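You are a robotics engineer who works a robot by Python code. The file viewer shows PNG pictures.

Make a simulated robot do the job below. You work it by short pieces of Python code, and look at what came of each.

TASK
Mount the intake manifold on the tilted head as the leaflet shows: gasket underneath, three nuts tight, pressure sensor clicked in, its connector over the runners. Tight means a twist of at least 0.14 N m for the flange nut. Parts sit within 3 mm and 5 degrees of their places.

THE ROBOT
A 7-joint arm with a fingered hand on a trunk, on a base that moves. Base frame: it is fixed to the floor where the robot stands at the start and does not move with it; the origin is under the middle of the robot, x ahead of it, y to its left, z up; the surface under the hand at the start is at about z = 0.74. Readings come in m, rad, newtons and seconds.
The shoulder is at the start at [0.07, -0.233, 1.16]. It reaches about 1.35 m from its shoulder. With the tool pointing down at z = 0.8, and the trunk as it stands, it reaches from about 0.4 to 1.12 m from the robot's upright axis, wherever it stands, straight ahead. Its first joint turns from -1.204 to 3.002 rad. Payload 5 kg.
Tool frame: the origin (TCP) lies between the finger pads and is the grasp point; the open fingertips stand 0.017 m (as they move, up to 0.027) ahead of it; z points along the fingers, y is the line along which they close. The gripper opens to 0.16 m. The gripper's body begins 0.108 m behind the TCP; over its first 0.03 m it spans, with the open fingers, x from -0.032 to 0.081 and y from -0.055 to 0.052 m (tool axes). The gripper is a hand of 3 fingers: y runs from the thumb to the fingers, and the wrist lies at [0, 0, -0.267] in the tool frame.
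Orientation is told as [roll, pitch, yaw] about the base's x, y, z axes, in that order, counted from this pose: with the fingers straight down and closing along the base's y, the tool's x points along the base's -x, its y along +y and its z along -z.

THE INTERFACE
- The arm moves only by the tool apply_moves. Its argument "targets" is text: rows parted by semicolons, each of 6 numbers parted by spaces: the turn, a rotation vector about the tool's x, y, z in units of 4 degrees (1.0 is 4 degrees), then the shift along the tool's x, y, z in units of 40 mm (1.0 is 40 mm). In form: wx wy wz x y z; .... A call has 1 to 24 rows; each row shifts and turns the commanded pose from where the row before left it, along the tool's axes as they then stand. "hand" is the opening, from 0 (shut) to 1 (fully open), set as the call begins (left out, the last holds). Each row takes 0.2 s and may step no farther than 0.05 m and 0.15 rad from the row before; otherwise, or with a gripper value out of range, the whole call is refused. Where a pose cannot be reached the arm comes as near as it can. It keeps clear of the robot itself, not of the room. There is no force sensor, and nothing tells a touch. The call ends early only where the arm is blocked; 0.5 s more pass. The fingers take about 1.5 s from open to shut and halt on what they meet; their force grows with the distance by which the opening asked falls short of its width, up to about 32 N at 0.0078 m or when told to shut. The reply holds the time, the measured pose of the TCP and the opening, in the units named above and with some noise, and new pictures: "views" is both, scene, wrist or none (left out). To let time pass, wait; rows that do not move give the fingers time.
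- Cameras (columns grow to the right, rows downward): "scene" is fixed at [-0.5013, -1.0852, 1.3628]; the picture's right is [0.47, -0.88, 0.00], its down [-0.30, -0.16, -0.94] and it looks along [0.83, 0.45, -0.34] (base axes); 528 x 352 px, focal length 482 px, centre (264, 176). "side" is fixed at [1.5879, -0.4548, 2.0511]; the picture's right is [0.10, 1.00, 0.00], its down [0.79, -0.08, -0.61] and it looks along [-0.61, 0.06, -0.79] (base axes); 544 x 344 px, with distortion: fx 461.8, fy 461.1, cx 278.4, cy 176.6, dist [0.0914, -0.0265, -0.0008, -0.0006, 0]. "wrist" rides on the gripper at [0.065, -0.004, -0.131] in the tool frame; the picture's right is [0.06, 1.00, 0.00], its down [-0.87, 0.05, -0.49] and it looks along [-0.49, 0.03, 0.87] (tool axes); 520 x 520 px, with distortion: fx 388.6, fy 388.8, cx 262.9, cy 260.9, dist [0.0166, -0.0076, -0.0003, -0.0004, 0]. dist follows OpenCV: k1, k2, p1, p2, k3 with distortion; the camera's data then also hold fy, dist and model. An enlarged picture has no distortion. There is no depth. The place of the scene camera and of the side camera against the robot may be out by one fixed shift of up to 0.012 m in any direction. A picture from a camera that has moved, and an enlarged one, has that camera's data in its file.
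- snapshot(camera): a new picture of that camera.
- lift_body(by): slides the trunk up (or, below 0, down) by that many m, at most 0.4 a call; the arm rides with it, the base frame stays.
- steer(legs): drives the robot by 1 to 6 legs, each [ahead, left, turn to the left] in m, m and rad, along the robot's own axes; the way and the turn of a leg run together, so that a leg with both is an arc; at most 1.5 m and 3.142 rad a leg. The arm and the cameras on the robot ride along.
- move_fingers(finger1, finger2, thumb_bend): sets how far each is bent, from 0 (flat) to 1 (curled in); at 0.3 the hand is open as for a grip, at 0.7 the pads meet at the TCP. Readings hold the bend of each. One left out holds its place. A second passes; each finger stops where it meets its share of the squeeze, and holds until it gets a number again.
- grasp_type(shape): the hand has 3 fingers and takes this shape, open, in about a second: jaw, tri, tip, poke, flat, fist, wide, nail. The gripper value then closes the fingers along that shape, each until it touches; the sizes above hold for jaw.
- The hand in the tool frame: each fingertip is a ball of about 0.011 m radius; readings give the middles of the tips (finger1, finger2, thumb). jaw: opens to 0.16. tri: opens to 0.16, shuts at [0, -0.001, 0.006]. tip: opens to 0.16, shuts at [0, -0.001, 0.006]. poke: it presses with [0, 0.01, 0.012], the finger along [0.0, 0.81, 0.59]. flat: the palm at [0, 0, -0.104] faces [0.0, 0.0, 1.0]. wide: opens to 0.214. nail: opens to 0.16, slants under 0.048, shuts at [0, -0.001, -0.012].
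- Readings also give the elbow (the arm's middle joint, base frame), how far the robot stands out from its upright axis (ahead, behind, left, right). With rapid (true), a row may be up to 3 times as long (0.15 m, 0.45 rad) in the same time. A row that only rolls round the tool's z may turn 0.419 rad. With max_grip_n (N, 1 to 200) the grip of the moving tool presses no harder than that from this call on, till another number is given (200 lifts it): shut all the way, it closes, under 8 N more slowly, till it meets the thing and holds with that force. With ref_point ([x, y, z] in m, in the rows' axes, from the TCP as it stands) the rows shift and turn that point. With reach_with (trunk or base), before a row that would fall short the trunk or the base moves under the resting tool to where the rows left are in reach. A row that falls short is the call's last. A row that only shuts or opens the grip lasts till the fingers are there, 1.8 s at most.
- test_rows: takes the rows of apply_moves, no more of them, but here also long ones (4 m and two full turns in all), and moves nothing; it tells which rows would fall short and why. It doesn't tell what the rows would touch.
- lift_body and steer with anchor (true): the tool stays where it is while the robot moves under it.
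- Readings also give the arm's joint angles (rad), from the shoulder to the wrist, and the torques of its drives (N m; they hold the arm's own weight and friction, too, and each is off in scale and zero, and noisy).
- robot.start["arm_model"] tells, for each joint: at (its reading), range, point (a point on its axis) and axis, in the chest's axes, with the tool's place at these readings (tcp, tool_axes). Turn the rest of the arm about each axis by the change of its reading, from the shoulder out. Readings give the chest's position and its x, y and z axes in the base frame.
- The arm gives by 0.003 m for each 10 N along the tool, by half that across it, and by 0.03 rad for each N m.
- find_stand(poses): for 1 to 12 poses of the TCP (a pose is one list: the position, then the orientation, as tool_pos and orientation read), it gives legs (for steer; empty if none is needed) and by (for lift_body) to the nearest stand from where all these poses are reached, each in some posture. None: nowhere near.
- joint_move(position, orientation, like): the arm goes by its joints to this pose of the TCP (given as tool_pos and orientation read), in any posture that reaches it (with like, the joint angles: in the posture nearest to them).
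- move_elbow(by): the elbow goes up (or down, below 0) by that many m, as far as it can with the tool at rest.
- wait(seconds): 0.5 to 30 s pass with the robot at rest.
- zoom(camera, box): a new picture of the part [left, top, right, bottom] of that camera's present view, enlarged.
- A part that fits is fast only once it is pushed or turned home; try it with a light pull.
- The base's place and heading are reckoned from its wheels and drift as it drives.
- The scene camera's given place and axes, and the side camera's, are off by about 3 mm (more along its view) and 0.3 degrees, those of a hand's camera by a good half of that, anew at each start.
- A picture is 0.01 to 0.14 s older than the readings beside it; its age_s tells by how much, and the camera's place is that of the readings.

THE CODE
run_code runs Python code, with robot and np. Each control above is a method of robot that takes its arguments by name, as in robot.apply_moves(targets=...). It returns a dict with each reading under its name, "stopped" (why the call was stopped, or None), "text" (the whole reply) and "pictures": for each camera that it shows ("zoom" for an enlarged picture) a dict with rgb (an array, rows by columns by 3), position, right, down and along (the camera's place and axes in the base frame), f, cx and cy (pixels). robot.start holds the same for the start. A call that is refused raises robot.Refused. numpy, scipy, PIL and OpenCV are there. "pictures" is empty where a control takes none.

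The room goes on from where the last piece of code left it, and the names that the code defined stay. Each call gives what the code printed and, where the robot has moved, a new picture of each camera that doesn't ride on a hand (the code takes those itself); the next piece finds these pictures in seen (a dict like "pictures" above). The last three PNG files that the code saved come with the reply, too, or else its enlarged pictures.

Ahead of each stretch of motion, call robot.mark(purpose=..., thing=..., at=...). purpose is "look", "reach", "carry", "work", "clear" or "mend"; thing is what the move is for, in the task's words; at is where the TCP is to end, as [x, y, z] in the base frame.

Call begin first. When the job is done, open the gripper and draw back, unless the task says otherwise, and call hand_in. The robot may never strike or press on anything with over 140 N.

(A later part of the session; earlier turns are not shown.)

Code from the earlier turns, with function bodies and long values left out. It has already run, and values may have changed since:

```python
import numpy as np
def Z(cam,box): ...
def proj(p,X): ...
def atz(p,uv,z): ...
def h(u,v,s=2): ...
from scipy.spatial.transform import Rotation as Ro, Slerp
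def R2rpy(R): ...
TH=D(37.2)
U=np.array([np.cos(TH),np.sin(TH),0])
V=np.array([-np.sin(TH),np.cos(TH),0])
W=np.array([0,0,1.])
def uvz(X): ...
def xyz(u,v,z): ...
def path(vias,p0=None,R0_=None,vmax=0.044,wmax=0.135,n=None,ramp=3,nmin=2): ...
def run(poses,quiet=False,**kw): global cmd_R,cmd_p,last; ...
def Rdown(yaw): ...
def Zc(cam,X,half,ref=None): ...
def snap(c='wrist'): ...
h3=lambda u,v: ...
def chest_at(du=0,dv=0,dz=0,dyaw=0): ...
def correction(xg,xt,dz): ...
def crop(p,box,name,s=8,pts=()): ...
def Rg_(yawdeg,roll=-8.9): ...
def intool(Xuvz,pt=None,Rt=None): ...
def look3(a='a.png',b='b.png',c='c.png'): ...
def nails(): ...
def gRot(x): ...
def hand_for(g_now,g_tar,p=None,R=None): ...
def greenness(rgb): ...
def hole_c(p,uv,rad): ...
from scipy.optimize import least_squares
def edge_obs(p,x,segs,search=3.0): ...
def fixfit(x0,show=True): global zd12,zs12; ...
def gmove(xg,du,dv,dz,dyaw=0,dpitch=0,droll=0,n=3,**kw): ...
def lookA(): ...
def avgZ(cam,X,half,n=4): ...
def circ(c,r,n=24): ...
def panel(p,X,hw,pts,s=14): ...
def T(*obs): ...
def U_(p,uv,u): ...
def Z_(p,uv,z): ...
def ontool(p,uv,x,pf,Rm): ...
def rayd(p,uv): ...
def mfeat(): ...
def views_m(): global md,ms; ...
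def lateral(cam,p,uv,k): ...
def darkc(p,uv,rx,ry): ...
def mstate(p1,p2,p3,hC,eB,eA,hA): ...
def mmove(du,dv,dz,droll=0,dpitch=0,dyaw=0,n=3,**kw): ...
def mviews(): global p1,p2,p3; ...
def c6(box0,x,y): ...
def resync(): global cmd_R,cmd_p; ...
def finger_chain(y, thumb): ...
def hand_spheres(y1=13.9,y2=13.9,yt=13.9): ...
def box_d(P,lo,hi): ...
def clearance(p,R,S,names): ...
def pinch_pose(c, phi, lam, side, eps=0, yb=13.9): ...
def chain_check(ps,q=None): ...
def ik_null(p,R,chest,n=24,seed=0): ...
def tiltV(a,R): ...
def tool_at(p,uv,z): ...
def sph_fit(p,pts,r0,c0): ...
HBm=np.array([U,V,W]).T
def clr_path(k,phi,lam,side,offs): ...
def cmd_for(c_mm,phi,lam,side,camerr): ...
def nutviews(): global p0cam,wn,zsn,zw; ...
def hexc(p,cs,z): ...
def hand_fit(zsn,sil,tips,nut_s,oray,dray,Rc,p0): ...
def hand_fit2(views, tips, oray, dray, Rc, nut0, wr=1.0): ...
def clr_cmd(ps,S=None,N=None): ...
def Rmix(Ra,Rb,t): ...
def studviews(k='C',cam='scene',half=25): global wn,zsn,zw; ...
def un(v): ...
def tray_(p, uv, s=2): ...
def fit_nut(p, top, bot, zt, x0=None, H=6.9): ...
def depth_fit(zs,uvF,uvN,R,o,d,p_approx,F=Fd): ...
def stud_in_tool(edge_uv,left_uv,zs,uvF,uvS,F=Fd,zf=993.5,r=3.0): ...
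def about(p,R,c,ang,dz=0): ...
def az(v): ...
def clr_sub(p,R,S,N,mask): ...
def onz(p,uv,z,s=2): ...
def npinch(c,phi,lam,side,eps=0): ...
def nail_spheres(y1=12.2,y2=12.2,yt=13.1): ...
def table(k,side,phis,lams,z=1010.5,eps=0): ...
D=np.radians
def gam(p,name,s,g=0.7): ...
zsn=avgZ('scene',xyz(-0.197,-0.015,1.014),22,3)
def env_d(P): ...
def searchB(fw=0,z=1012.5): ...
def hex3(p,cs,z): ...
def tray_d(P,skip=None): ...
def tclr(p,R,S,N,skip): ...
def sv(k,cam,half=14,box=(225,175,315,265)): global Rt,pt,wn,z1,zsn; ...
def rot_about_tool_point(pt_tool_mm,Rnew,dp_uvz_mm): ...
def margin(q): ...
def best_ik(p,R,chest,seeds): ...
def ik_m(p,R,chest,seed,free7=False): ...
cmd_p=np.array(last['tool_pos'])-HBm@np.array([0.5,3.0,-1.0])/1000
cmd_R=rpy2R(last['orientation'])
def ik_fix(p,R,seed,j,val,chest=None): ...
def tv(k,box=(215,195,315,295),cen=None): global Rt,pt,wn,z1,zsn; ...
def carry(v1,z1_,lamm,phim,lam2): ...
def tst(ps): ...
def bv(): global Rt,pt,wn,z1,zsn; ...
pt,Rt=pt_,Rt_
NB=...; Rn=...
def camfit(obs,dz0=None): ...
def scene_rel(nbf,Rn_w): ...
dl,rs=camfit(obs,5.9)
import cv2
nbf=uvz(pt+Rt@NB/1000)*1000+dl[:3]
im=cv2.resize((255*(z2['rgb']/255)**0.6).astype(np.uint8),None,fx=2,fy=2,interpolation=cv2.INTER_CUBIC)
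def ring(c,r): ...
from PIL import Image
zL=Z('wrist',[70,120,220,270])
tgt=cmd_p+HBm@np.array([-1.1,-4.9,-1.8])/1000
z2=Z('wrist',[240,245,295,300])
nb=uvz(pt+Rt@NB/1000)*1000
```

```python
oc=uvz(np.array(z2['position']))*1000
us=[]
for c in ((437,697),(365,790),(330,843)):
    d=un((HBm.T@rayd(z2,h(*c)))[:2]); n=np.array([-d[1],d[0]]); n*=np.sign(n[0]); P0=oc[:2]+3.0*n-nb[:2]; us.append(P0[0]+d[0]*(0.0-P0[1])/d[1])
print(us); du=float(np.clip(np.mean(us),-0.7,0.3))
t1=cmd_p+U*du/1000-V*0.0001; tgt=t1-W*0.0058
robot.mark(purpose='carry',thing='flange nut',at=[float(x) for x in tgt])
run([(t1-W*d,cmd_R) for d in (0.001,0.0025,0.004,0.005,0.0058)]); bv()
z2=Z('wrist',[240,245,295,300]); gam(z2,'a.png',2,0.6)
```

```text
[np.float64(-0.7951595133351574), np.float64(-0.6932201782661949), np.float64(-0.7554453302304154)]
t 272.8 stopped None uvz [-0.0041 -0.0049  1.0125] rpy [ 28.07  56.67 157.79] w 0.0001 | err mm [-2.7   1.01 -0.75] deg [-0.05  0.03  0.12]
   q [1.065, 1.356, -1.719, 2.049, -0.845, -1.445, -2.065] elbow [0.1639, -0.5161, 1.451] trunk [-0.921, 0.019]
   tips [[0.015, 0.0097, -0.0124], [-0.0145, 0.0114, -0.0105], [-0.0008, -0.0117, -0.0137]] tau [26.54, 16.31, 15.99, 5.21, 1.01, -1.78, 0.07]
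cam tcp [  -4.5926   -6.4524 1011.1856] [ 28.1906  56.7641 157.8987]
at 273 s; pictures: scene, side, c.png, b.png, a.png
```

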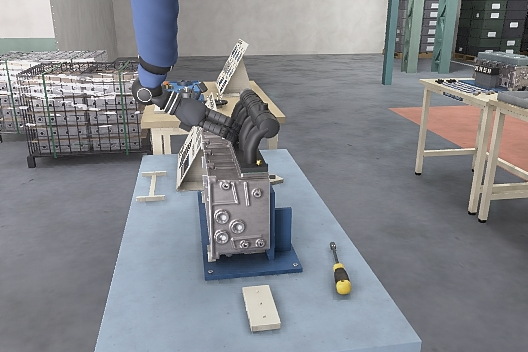

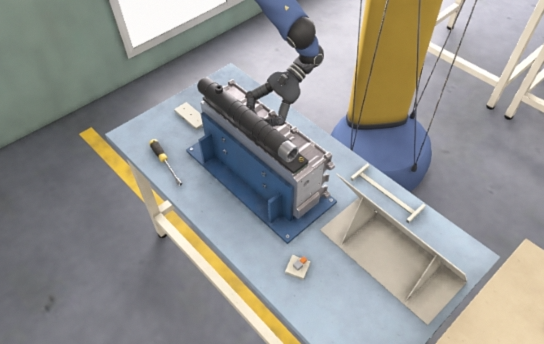

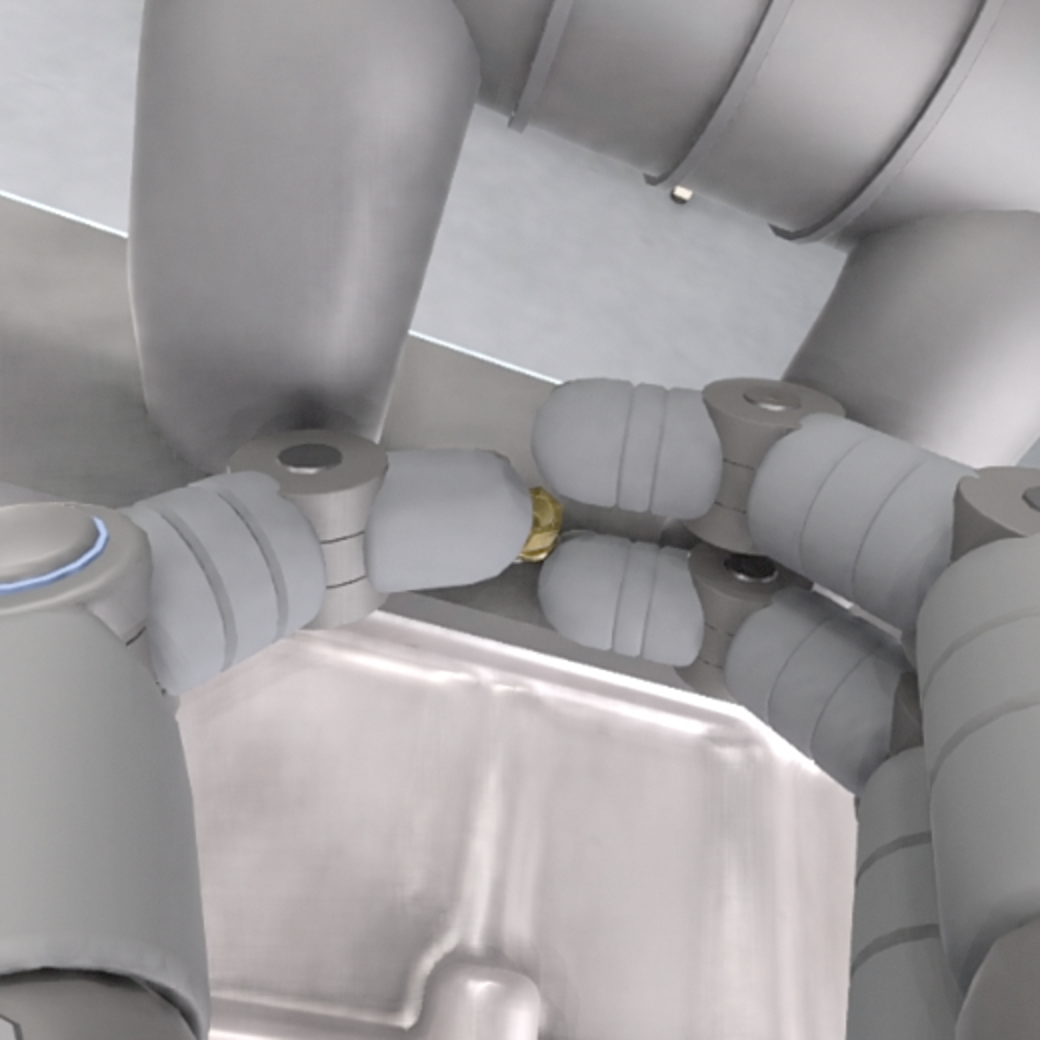

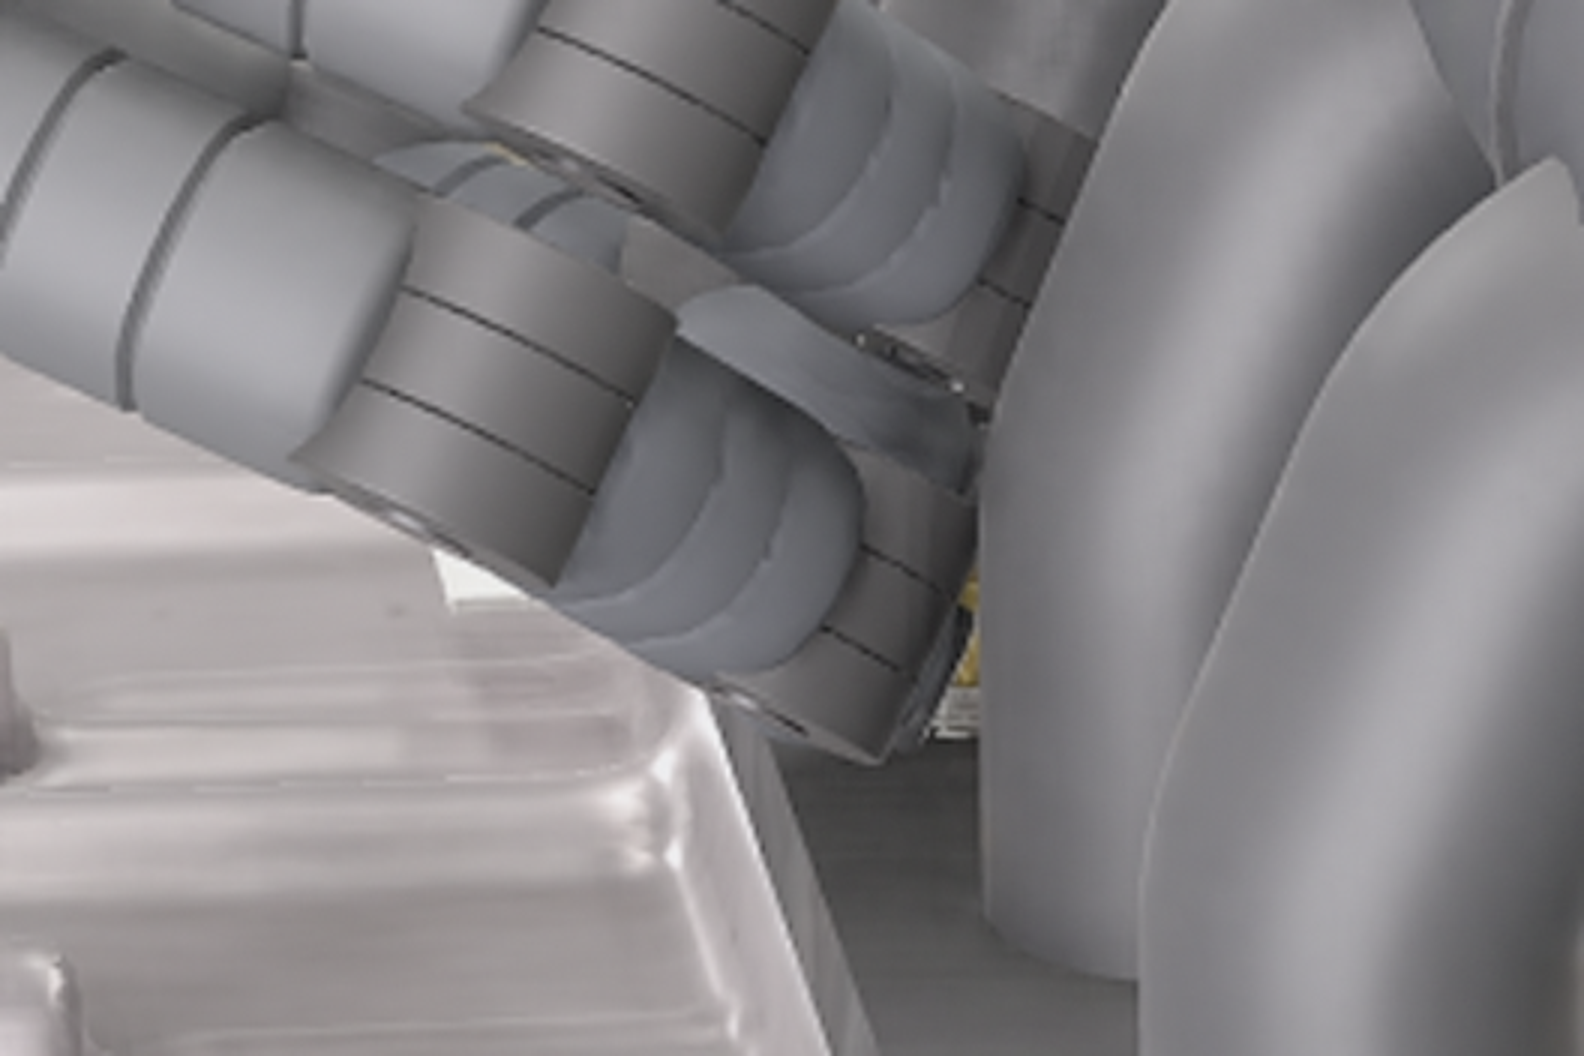

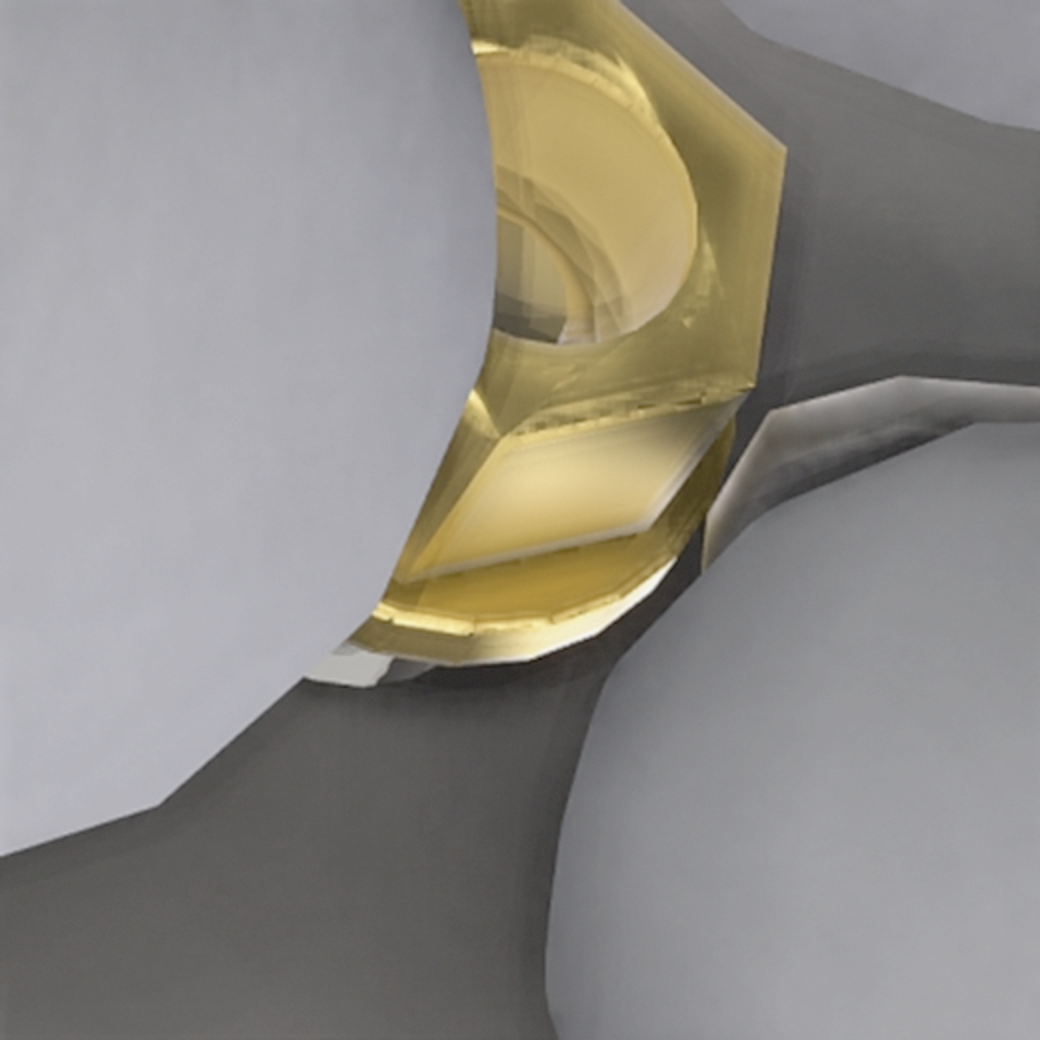

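```python
zd1=avgZ('scene',xyz(-0.27,-0.208,0.757),33,3); gam(zd1,'a.png',3,0.8)
zd2=avgZ('side',xyz(-0.255,-0.21,0.757),30,3); gam(zd2,'b.png',3,0.8)
zd3=avgZ('side',xyz(-0.155,-0.23,0.752),7,4); gam(zd3,'c.png',2,0.8)
```

```text
at 273 s; pictures: a.png, b.png, c.png
```

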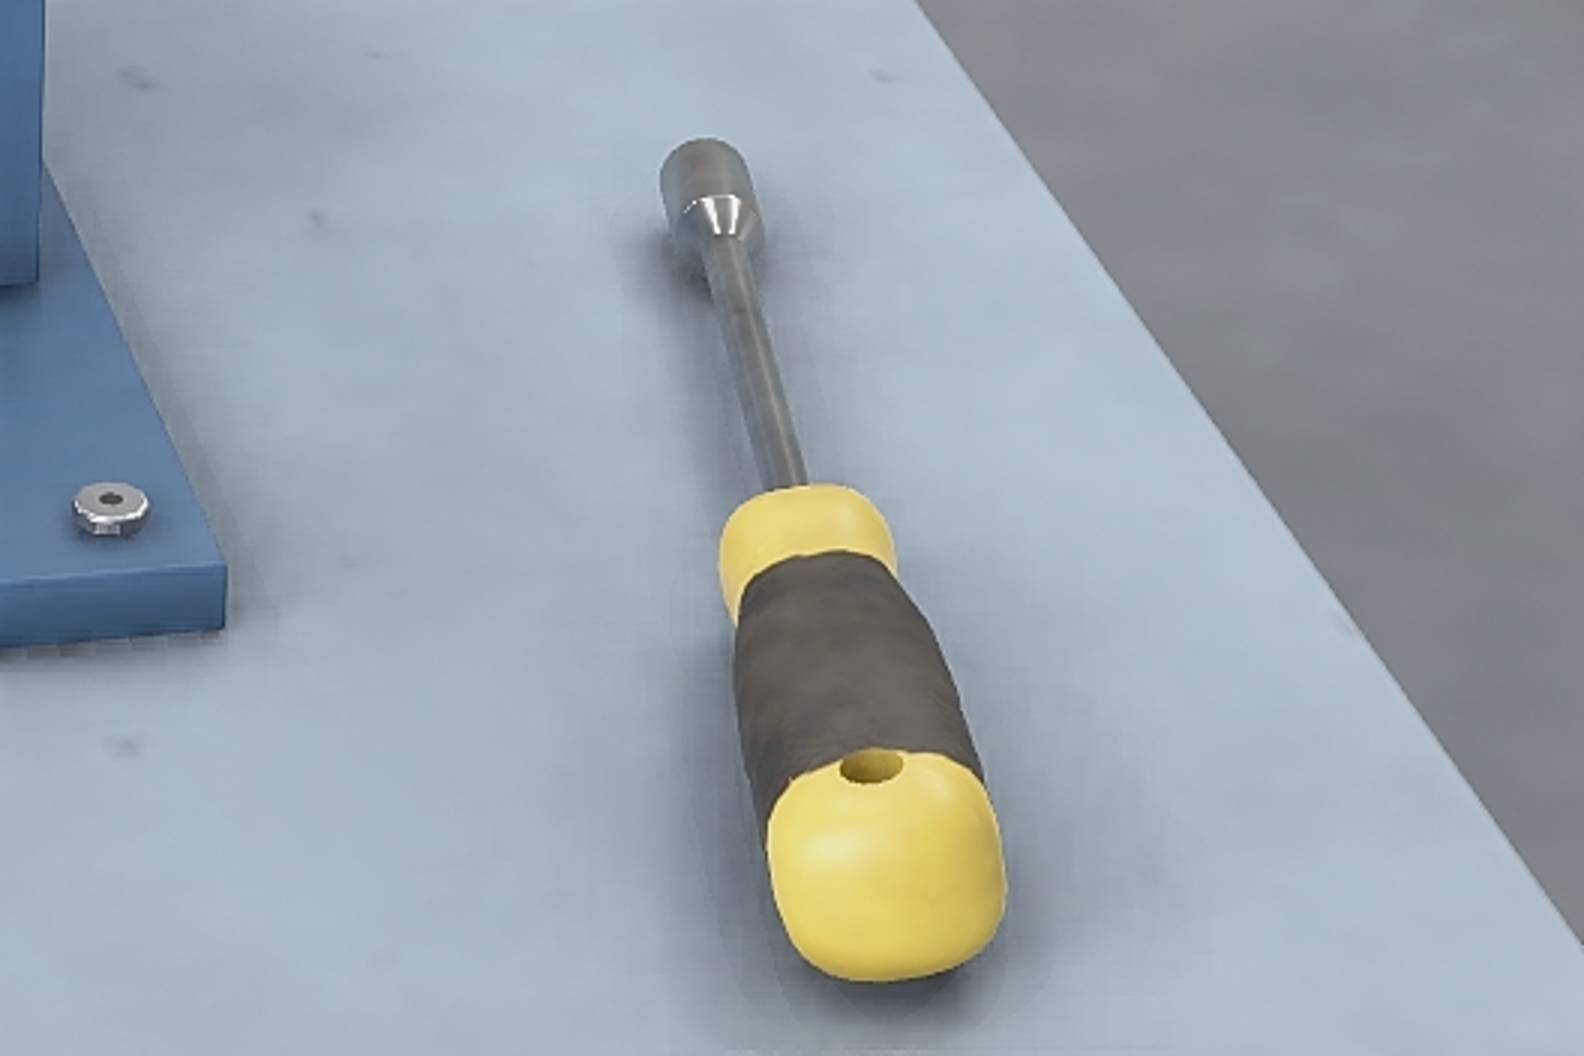

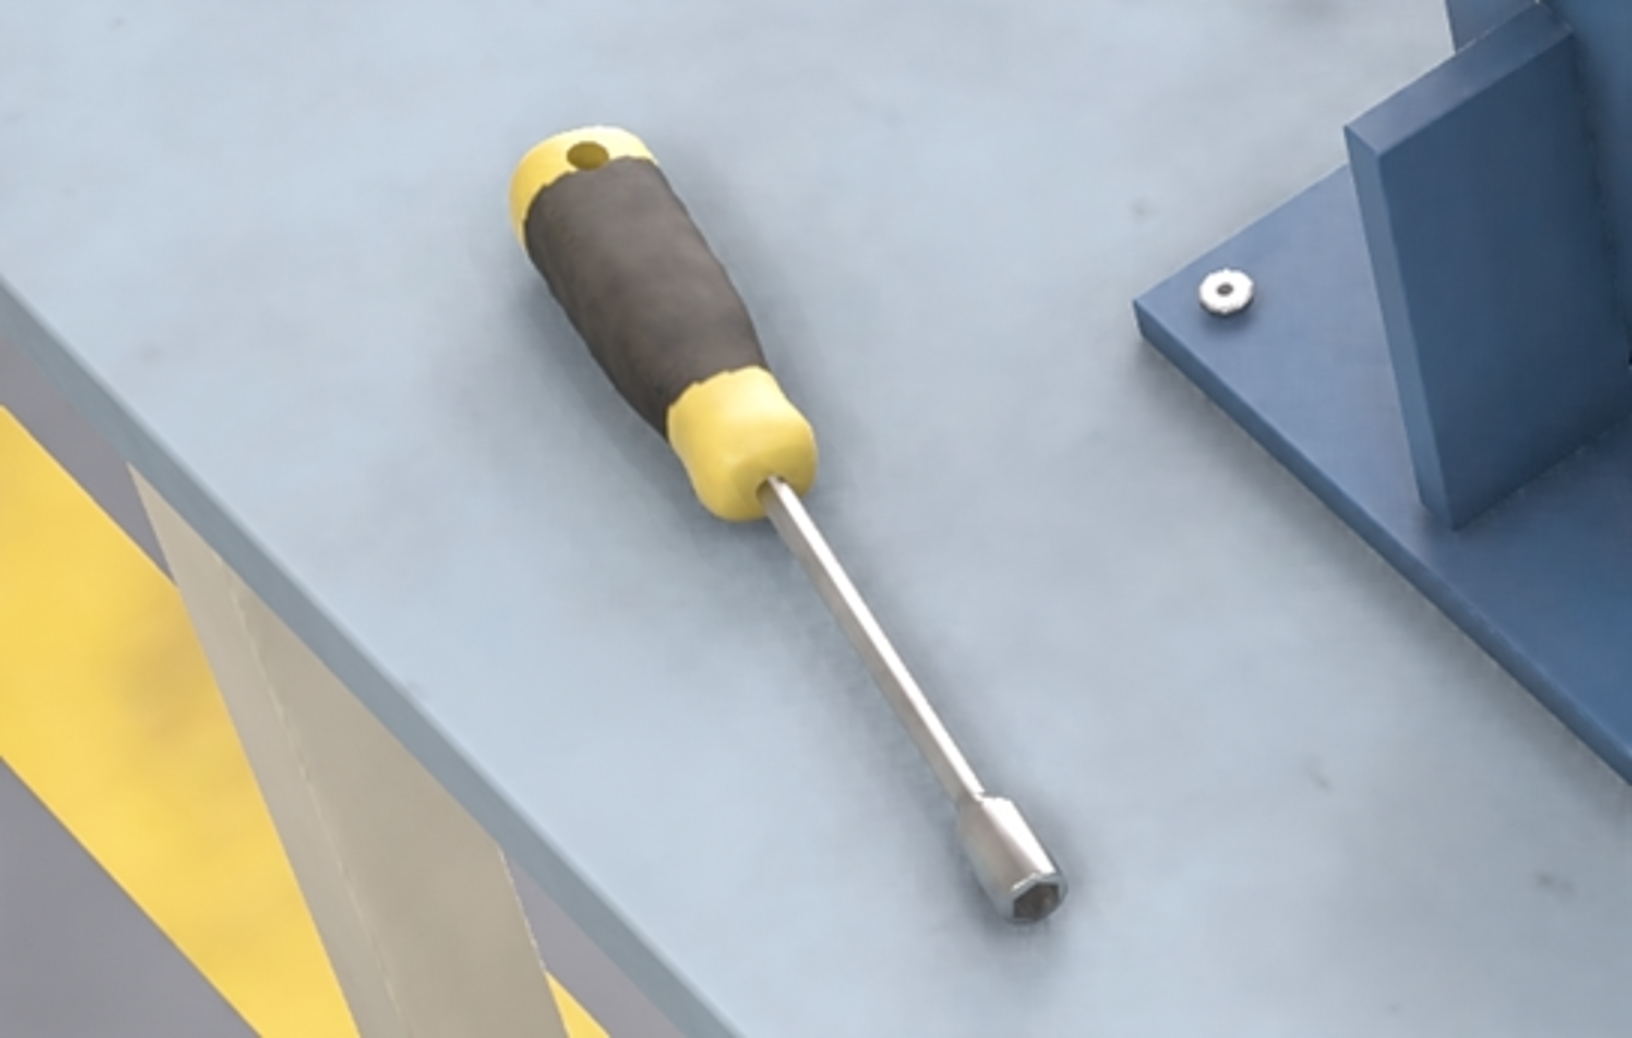

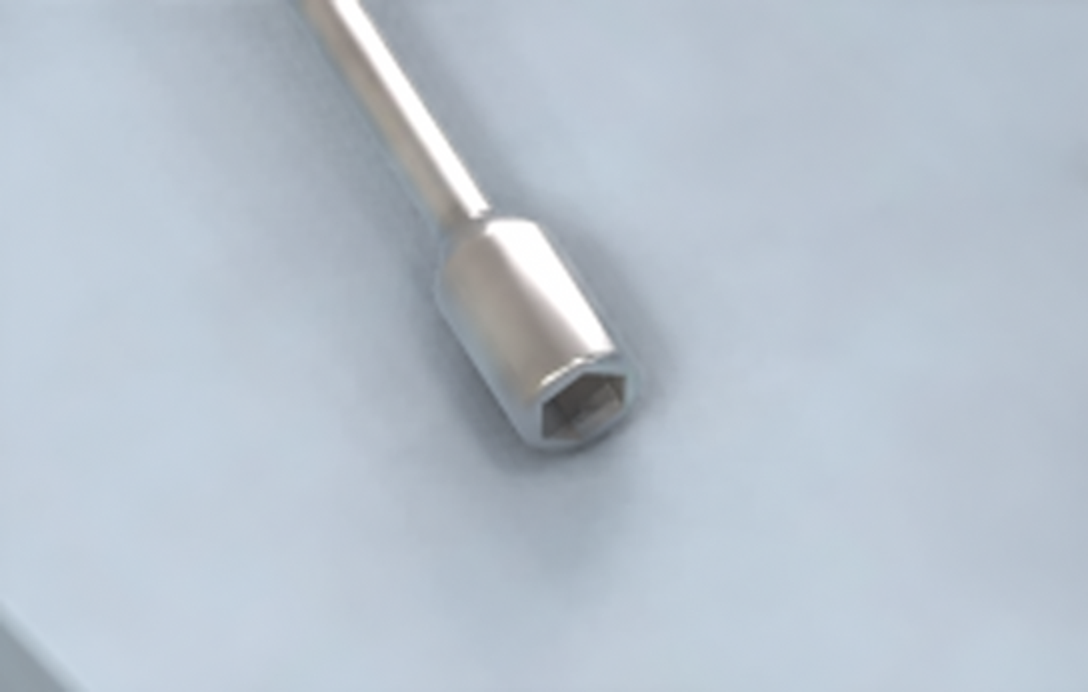

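```python
print(finger_chain(25,False),finger_chain(27,True))
tipc=T((zd1,h3(706,176)),(zd2,h3(1036,897))); print('tip',tipc)
hole=T((zd1,h3(871,766)),(zd2,h3(587,156))); print('hole',hole)
```

```text
[(25, np.float64(5.164961636828645)), (np.float64(45.2235294117647), np.float64(-14.253708439897698)), (np.float64(59.303580562659846), np.float64(-53.60843989769821)), (37.3, -110)] [(27, np.float64(4.3)), (np.float64(38.421052631578945), np.float64(-19.626315789473683)), (np.float64(60.38421052631579), np.float64(-56.0)), (37.3, -110)]
tip (array([-147.1, -231. ,  750.3]), [array([-0.2, -0.1]), array([-0.3,  0.3])])
hole (array([-358.7, -192. ,  772.5]), [array([1.6, 0.1]), array([ 0.9, -0.2])])
at 273 s; pictures: none, as the robot has not moved
```

```python
tip0=xyz(*(tipc[0]/1000)); hb=xyz(-0.3587,-0.192,0.7590)
axd=un(tip0-hb); print('axis uvz',HBm.T@axd,np.degrees(np.arctan2(*(HBm.T@axd)[1::-1])))
def prof(p,cs):
    o=np.array(p['position']); out=[]
    for c in cs:
        d=un(rayd(p,h3(*c))); n=un(np.cross(d,axd)); r=(o-hb)@n
        A_=np.c_[d,-axd]; t=np.linalg.lstsq(A_,hb-o,rcond=None)[0]; out.append((round(t[1]*1000),round(r*1000,1)))
    return out
print(prof(zd1,[(768,850),(752,790),(735,690),(737,630),(720,570)])); print(prof(zd1,[(1006,890),(985,785),(960,700),(930,630),(898,575),(890,530)]))
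print(prof(zd2,[(511,195),(525,245),(560,300),(600,365),(640,410),(668,440),(695,495)])); print(prof(zd2,[(655,162),(690,215),(730,280),(757,335),(768,372),(810,425),(817,460)]))
print('neck',prof(zd2,[(770,485)]),'socket',prof(zd2,[(960,825),(1012,805),(1036,897)]),prof(zd1,[(660,175),(752,175)]),'butt',prof(zd1,[(890,890)]))
```

```text
axis uvz [ 0.9826 -0.1811 -0.0404] -10.442988669151934
[(5, np.float64(-14.0)), (22, np.float64(-14.3)), (50, np.float64(-13.6)), (67, np.float64(-11.4)), (85, np.float64(-11.9))]
[(-18, np.float64(16.8)), (9, np.float64(17.8)), (33, np.float64(17.6)), (55, np.float64(16.1)), (72, np.float64(13.7)), (86, np.float64(14.3))]
[(-13, np.float64(16.5)), (1, np.float64(19.4)), (19, np.float64(19.1)), (40, np.float64(19.0)), (56, np.float64(16.8)), (67, np.float64(15.1)), (83, np.float64(16.2))]
[(-1, np.float64(-13.2)), (16, np.float64(-13.6)), (37, np.float64(-13.5)), (54, np.float64(-12.2)), (64, np.float64(-10.1)), (82, np.float64(-11.7)), (91, np.float64(-9.1))]
neck [(90, np.float64(1.9))] socket [(190, np.float64(5.2)), (193, np.float64(-5.8)), (215, np.float64(-0.2))] [(219, np.float64(-7.3)), (212, np.float64(7.5))] butt [(-11, np.float64(1.3))]
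at 273 s; pictures: none, as the robot has not moved
```

```python
OFFC=np.array([6.0,3.5,3.0])
GD=xyz(-0.3394,-0.1974,0.759); azd=TH+D(-10.6)
ed=np.array([np.cos(azd),np.sin(azd),0]); nd=np.cross(W,ed)
def Rdrv(t): return Ro.from_rotvec(-nd*D(t)).as_matrix()@Rdown(azd)     # tool z tilted toward the tip by t degrees
print(HBm.T@Rdrv(15))
pa=cmd_p.copy(); Ra=cmd_R.copy()
pe=pa+V*0.05+W*0.035
ps1=[(pa+V*0.0005,Ra),(pa+V*0.002,Ra),(pa+V*0.005+W*0.001,Ra)]+path([(pa+V*0.018+W*0.008,Ra),(pe,Ra)],p0=pa+V*0.005+W*0.001,vmax=0.025,ramp=2)
Rg=Rdrv(15); pG=GD-Rg@np.array([0,0,5.5])/1000-HBm@OFFC/1000
Sj,Nj=hand_spheres(45,45,45)
def to_driver(f1,f2,z1_,v1):
    return [(xyz(-0.09,v1,z1_),Rmix(Ra,Rg,f1)),(xyz(-0.24,v1-0.02,z1_),Rmix(Ra,Rg,f2)),(xyz(-0.345,-0.08,1.0),Rmix(Ra,Rg,0.85)),(pG-Rg[:,2]*0.07,Rg)]
for a in ((0.2,0.5,1.07,0.08),(0.1,0.35,1.07,0.07),(0.3,0.6,1.07,0.09),(0.05,0.2,1.06,0.06)):
    ps2=path(to_driver(*a),p0=pe,R0_=Ra,vmax=0.047,wmax=0.14); qq=chain_check(ps1+ps2)
    print(a,len(ps2),round(min(c[0] for c in clr_cmd(ps2,Sj,Nj))),np.round(qq[-1],2),qq[:,7].max().round(3),tst([ps1[-1]]+ps2[:23]))
```

```text
[[-0.9494  0.184   0.2544]
 [ 0.1777  0.9829 -0.0476]
 [-0.2588  0.     -0.9659]]
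(0.2, 0.5, 1.07, 0.08) 22 33 [ 0.38  0.67  1.37  0.79 -0.59 -1.58 -2.85  0.  ] 0.046 would fall short: row 7, 8, 9, 10, 11, 12, 13, 14, 15, 16, 17, 18, 19 (row 
(0.1, 0.35, 1.07, 0.07) 22 33 [ 0.38  0.67  1.37  0.78 -0.6  -1.58 -2.84  0.  ] 0.042 would fall short: row 7, 8, 9, 10, 11, 12, 13, 14, 15, 16, 17, 18, 19, 20 (
(0.3, 0.6, 1.07, 0.09) 22 33 [ 0.38  0.67  1.37  0.78 -0.6  -1.58 -2.84  0.  ] 0.053 would fall short: row 8, 9, 10, 11, 12, 13, 14, 15, 16, 17, 18, 19 (row 8: 
(0.05, 0.2, 1.06, 0.06) 24 29 [ 2.97  2.14 -2.57  0.85 -1.27 -0.37 -1.52  0.05] 0.047 every row is in reach
at 273 s; pictures: scene, side
```

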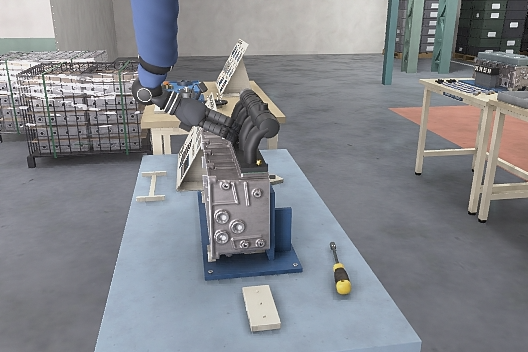

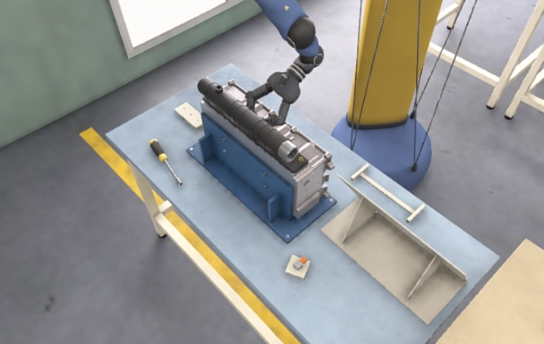

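```python
def swtw(R):
    z=R[:,2]; ax=np.cross(-W,z); sw=un(ax)*np.arccos(-z[2]) if np.linalg.norm(ax)>1e-9 else np.zeros(3)
    Rt_=Ro.from_rotvec(-sw).as_matrix()@R; return sw,R2rpy(Rt_)[2]
def Rst(sw,yaw): return Ro.from_rotvec(sw).as_matrix()@Rdown(yaw)
swa,ya=swtw(Ra); swg,yg=swtw(Rg); print(np.degrees([ya,yg]))
def Rm2(fs,fy): return Rst(swa*(1-fs)+swg*fs,ya*(1-fy)+yg*fy)
Rd=Rdown(azd)
POS={'pick':(pG,Rg,0),'lift30':(pG+W*0.06,Rdrv(30),0),'lift':(pG+W*0.2,Rdrv(30),0),'up':(xyz(-0.3,-0.15,1.23),Rd,1),'front':(xyz(-0.2,0.04,1.23),Rd,1),'dC':(xyz(-0.2,-0.03,1.2),Rd,1),'dB':(xyz(0,0,1.2),Rd,1),'dA':(xyz(0.2,0,1.2),Rd,1)}
for dz in (0,-0.1,-0.2):
    ch=chest_at(dz=dz); print(dz)
    for nm,(p,R,f7) in POS.items():
        bs=[ik_m(p,R,ch,np.array(s,float),f7) for s in ([0.8,1.2,-1.8,0.7,-0.7,0.5,-0.8],[0,1.8,-0.5,1.8,-0.5,0.2,0],[1.8,1.5,-2.0,1.8,-1.2,0.2,0])]
        b=max(bs,key=lambda x:x[0]); print('  ',nm,round(b[0],2),np.round(b[1],2),[round(x[0],2) for x in bs])
```

```text
[142.2898  26.6   ]
0
   pick 0.57 [ 0.68  1.24 -1.63  0.61 -0.51  0.7  -0.73] [np.float64(0.53), np.float64(0.5), np.float64(0.57)]
   lift30 0.7 [ 0.53  1.37 -1.57  0.73 -0.1   0.86 -0.48] [np.float64(0.65), np.float64(0.65), np.float64(0.7)]
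   lift 0.97 [ 0.19  1.6  -1.03  1.01 -0.36  0.79 -0.6 ] [np.float64(0.97), np.float64(0.97), np.float64(0.97)]
   up 0.48 [-0.19  2.08 -0.55  1.42 -0.88  0.6   0.27] [np.float64(0.48), np.float64(0.48), np.float64(0.48)]
   front 0.46 [ 0.18  2.1  -0.64  1.97 -0.99  0.33  0.12] [np.float64(0.44), np.float64(0.43), np.float64(0.46)]
   dC 0.48 [-0.04  2.08 -0.54  1.79 -0.9   0.38  0.21] [np.float64(0.41), np.float64(0.48), np.float64(0.46)]
   dB 0.44 [-0.47  2.13  0.01  1.82 -0.95  0.35  0.36] [np.float64(0.0), np.float64(0.44), np.float64(0.0)]
   dA 0.23 [-0.85  2.33  0.39  1.63 -0.94  0.43  0.44] [np.float64(0.16), np.float64(0.23), np.float64(0.16)]
-0.1
   pick 0.72 [ 0.66  1.41 -1.38  0.83 -0.75  0.55 -0.87] [np.float64(0.68), np.float64(0.68), np.float64(0.72)]
   lift30 0.9 [ 0.25  1.53 -1.08  0.94 -0.38  0.79 -0.65] [np.float64(0.9), np.float64(0.9), np.float64(0.9)]
   lift 0.85 [ 0.45  1.72 -1.17  1.11 -0.51  0.79 -0.65] [np.float64(0.85), np.float64(0.8), np.float64(0.8)]
   up 0.37 [-0.14  2.19 -0.57  1.4  -0.94  0.72  0.24] [np.float64(0.37), np.float64(0.37), np.float64(0.37)]
   front 0.33 [ 0.2   2.23 -0.58  1.96 -1.03  0.48 -0.23] [np.float64(0.33), np.float64(0.33), np.float64(0.33)]
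   dC 0.38 [ 0.04  2.19 -0.52  1.79 -0.98  0.5  -0.06] [np.float64(0.38), np.float64(0.38), np.float64(0.38)]
   dB 0.36 [-0.32  2.21 -0.03  1.82 -1.02  0.48  0.33] [np.float64(-0.23), np.float64(0.36), np.float64(-0.23)]
   dA 0.2 [-0.72  2.36  0.38  1.62 -1.03  0.54  0.43] [np.float64(0.11), np.float64(0.2), np.float64(0.11)]
-0.2
   pick 0.55 [ 0.56  1.53 -1.12  0.97 -0.92  0.48 -0.91] [np.float64(0.55), np.float64(0.55), np.float64(0.55)]
   lift30 0.9 [ 0.65  1.66 -1.36  1.06 -0.53  0.77 -0.7 ] [np.float64(0.89), np.float64(0.87), np.float64(0.9)]
   lift 0.73 [ 0.36  1.84 -1.04  1.18 -0.55  0.84 -0.61] [np.float64(0.66), np.float64(0.73), np.float64(0.48)]
   up 0.26 [-0.14  2.3  -0.57  1.35 -1.    0.86  0.2 ] [np.float64(0.26), np.float64(0.26), np.float64(0.26)]
   front 0.23 [ 0.22  2.34 -0.5   1.9  -1.11  0.63 -0.27] [np.float64(0.23), np.float64(0.23), np.float64(0.23)]
   dC 0.28 [ 0.07  2.29 -0.48  1.75 -1.06  0.64 -0.2 ] [np.float64(0.28), np.float64(0.28), np.float64(0.28)]
   dB 0.27 [-0.22  2.3  -0.04  1.78 -1.09  0.62  0.32] [np.float64(0.27), np.float64(0.27), np.float64(-0.68)]
   dA 0.14 [-0.6   2.42  0.35  1.58 -1.11  0.67  0.43] [np.float64(0.08), np.float64(0.14), np.float64(0.08)]
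at 273 s; pictures: none, as the robot has not moved
```

```python
def to_driver(fs,fy,z1_,v1):
    return [(xyz(-0.09,v1,z1_),Rm2(fs[0],fy[0])),(xyz(-0.24,v1-0.02,z1_),Rm2(fs[1],fy[1])),(xyz(-0.345,-0.08,1.0),Rm2(fs[2],fy[2])),(pG-Rg[:,2]*0.07,Rg)]
for a in (((0.2,0.5,0.85),(0.2,0.5,0.85),1.07,0.08),((0.3,0.7,0.95),(0.2,0.5,0.85),1.07,0.09),((0.1,0.3,0.7),(0.2,0.5,0.85),1.06,0.07),((0.05,0.2,0.6),(0.1,0.35,0.75),1.06,0.06),((0.45,0.85,1),(0.2,0.5,0.85),1.07,0.1)):
    ps2=path(to_driver(*a),p0=pe,R0_=Ra,vmax=0.047,wmax=0.14); qq=chain_check(ps1+ps2)
    print(a,len(ps2),round(min(c[0] for c in clr_cmd(ps2,Sj,Nj))),np.round(qq[-1],2),qq[:,7].max().round(3),tst([ps1[-1]]+ps2[:23]))
```

```text
((0.2, 0.5, 0.85), (0.2, 0.5, 0.85), 1.07, 0.08) 22 32 [ 0.38  0.68  1.37  0.76 -0.69 -1.57 -2.75  0.  ] 0.087 every row is in reach
((0.3, 0.7, 0.95), (0.2, 0.5, 0.85), 1.07, 0.09) 23 32 [ 0.38  0.67  1.37  0.78 -0.61 -1.58 -2.83  0.  ] 0.127 would fall short: row 6, 7, 8, 9, 10, 11, 12, 13, 14, 15, 16, 17, 18, 19, 2
((0.1, 0.3, 0.7), (0.2, 0.5, 0.85), 1.06, 0.07) 22 31 [ 0.3   1.16 -0.23  0.43 -1.24  0.01 -1.55  0.  ] 0.0 every row is in reach
((0.05, 0.2, 0.6), (0.1, 0.35, 0.75), 1.06, 0.06) 21 31 [ 0.43  1.33 -1.04  0.69 -0.87  0.51 -1.04  0.  ] 0.0 every row is in reach
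((0.45, 0.85, 1), (0.2, 0.5, 0.85), 1.07, 0.1) 23 33 [ 0.38  0.67  1.37  0.79 -0.59 -1.58 -2.85  0.  ] 0.157 would fall short: row 5, 6, 7, 8, 9, 10, 11, 12, 13, 14, 15, 16, 17, 18, 19
at 273 s; pictures: scene, side
```

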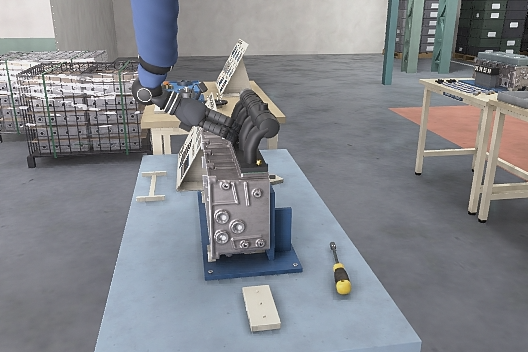

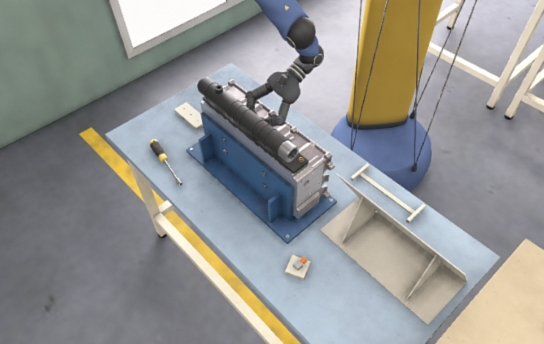

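```python
robot.mark(purpose='clear',thing='flange nut',at=[float(x) for x in pe])
run(ps1,hand=0.005/0.16)
wn=snap('wrist'); gam(wn,'c.png',2,0.6)
zsn=avgZ('scene',xyz(0,0.015,1.016),16,3); gam(zsn,'b.png',3)
z1=Zc('wrist',xyz(-0.008,-0.003,1.004),40); gam(z1,'a.png',2,0.7)
```

```text
t 276.6 stopped None uvz [-0.0016  0.0484  1.0493] rpy [ 28.19  56.67 157.79] w 0.0045 | err mm [-0.24  4.38  1.05] deg [-0.1   0.05  0.02]
   q [0.04, 1.321, -0.567, 2.194, -0.663, -1.578, -2.487] elbow [0.0633, -0.5105, 1.3716] trunk [-0.921, 0.019]
   tips [[0.0151, 0.0127, -0.0117], [-0.0145, 0.0128, -0.0116], [0.0006, -0.0156, -0.013]] tau [16.21, 37.71, 14.24, 8.49, 1.44, -1.2, 0.03]
at 277 s; pictures: scene, side, c.png, b.png, a.png
```

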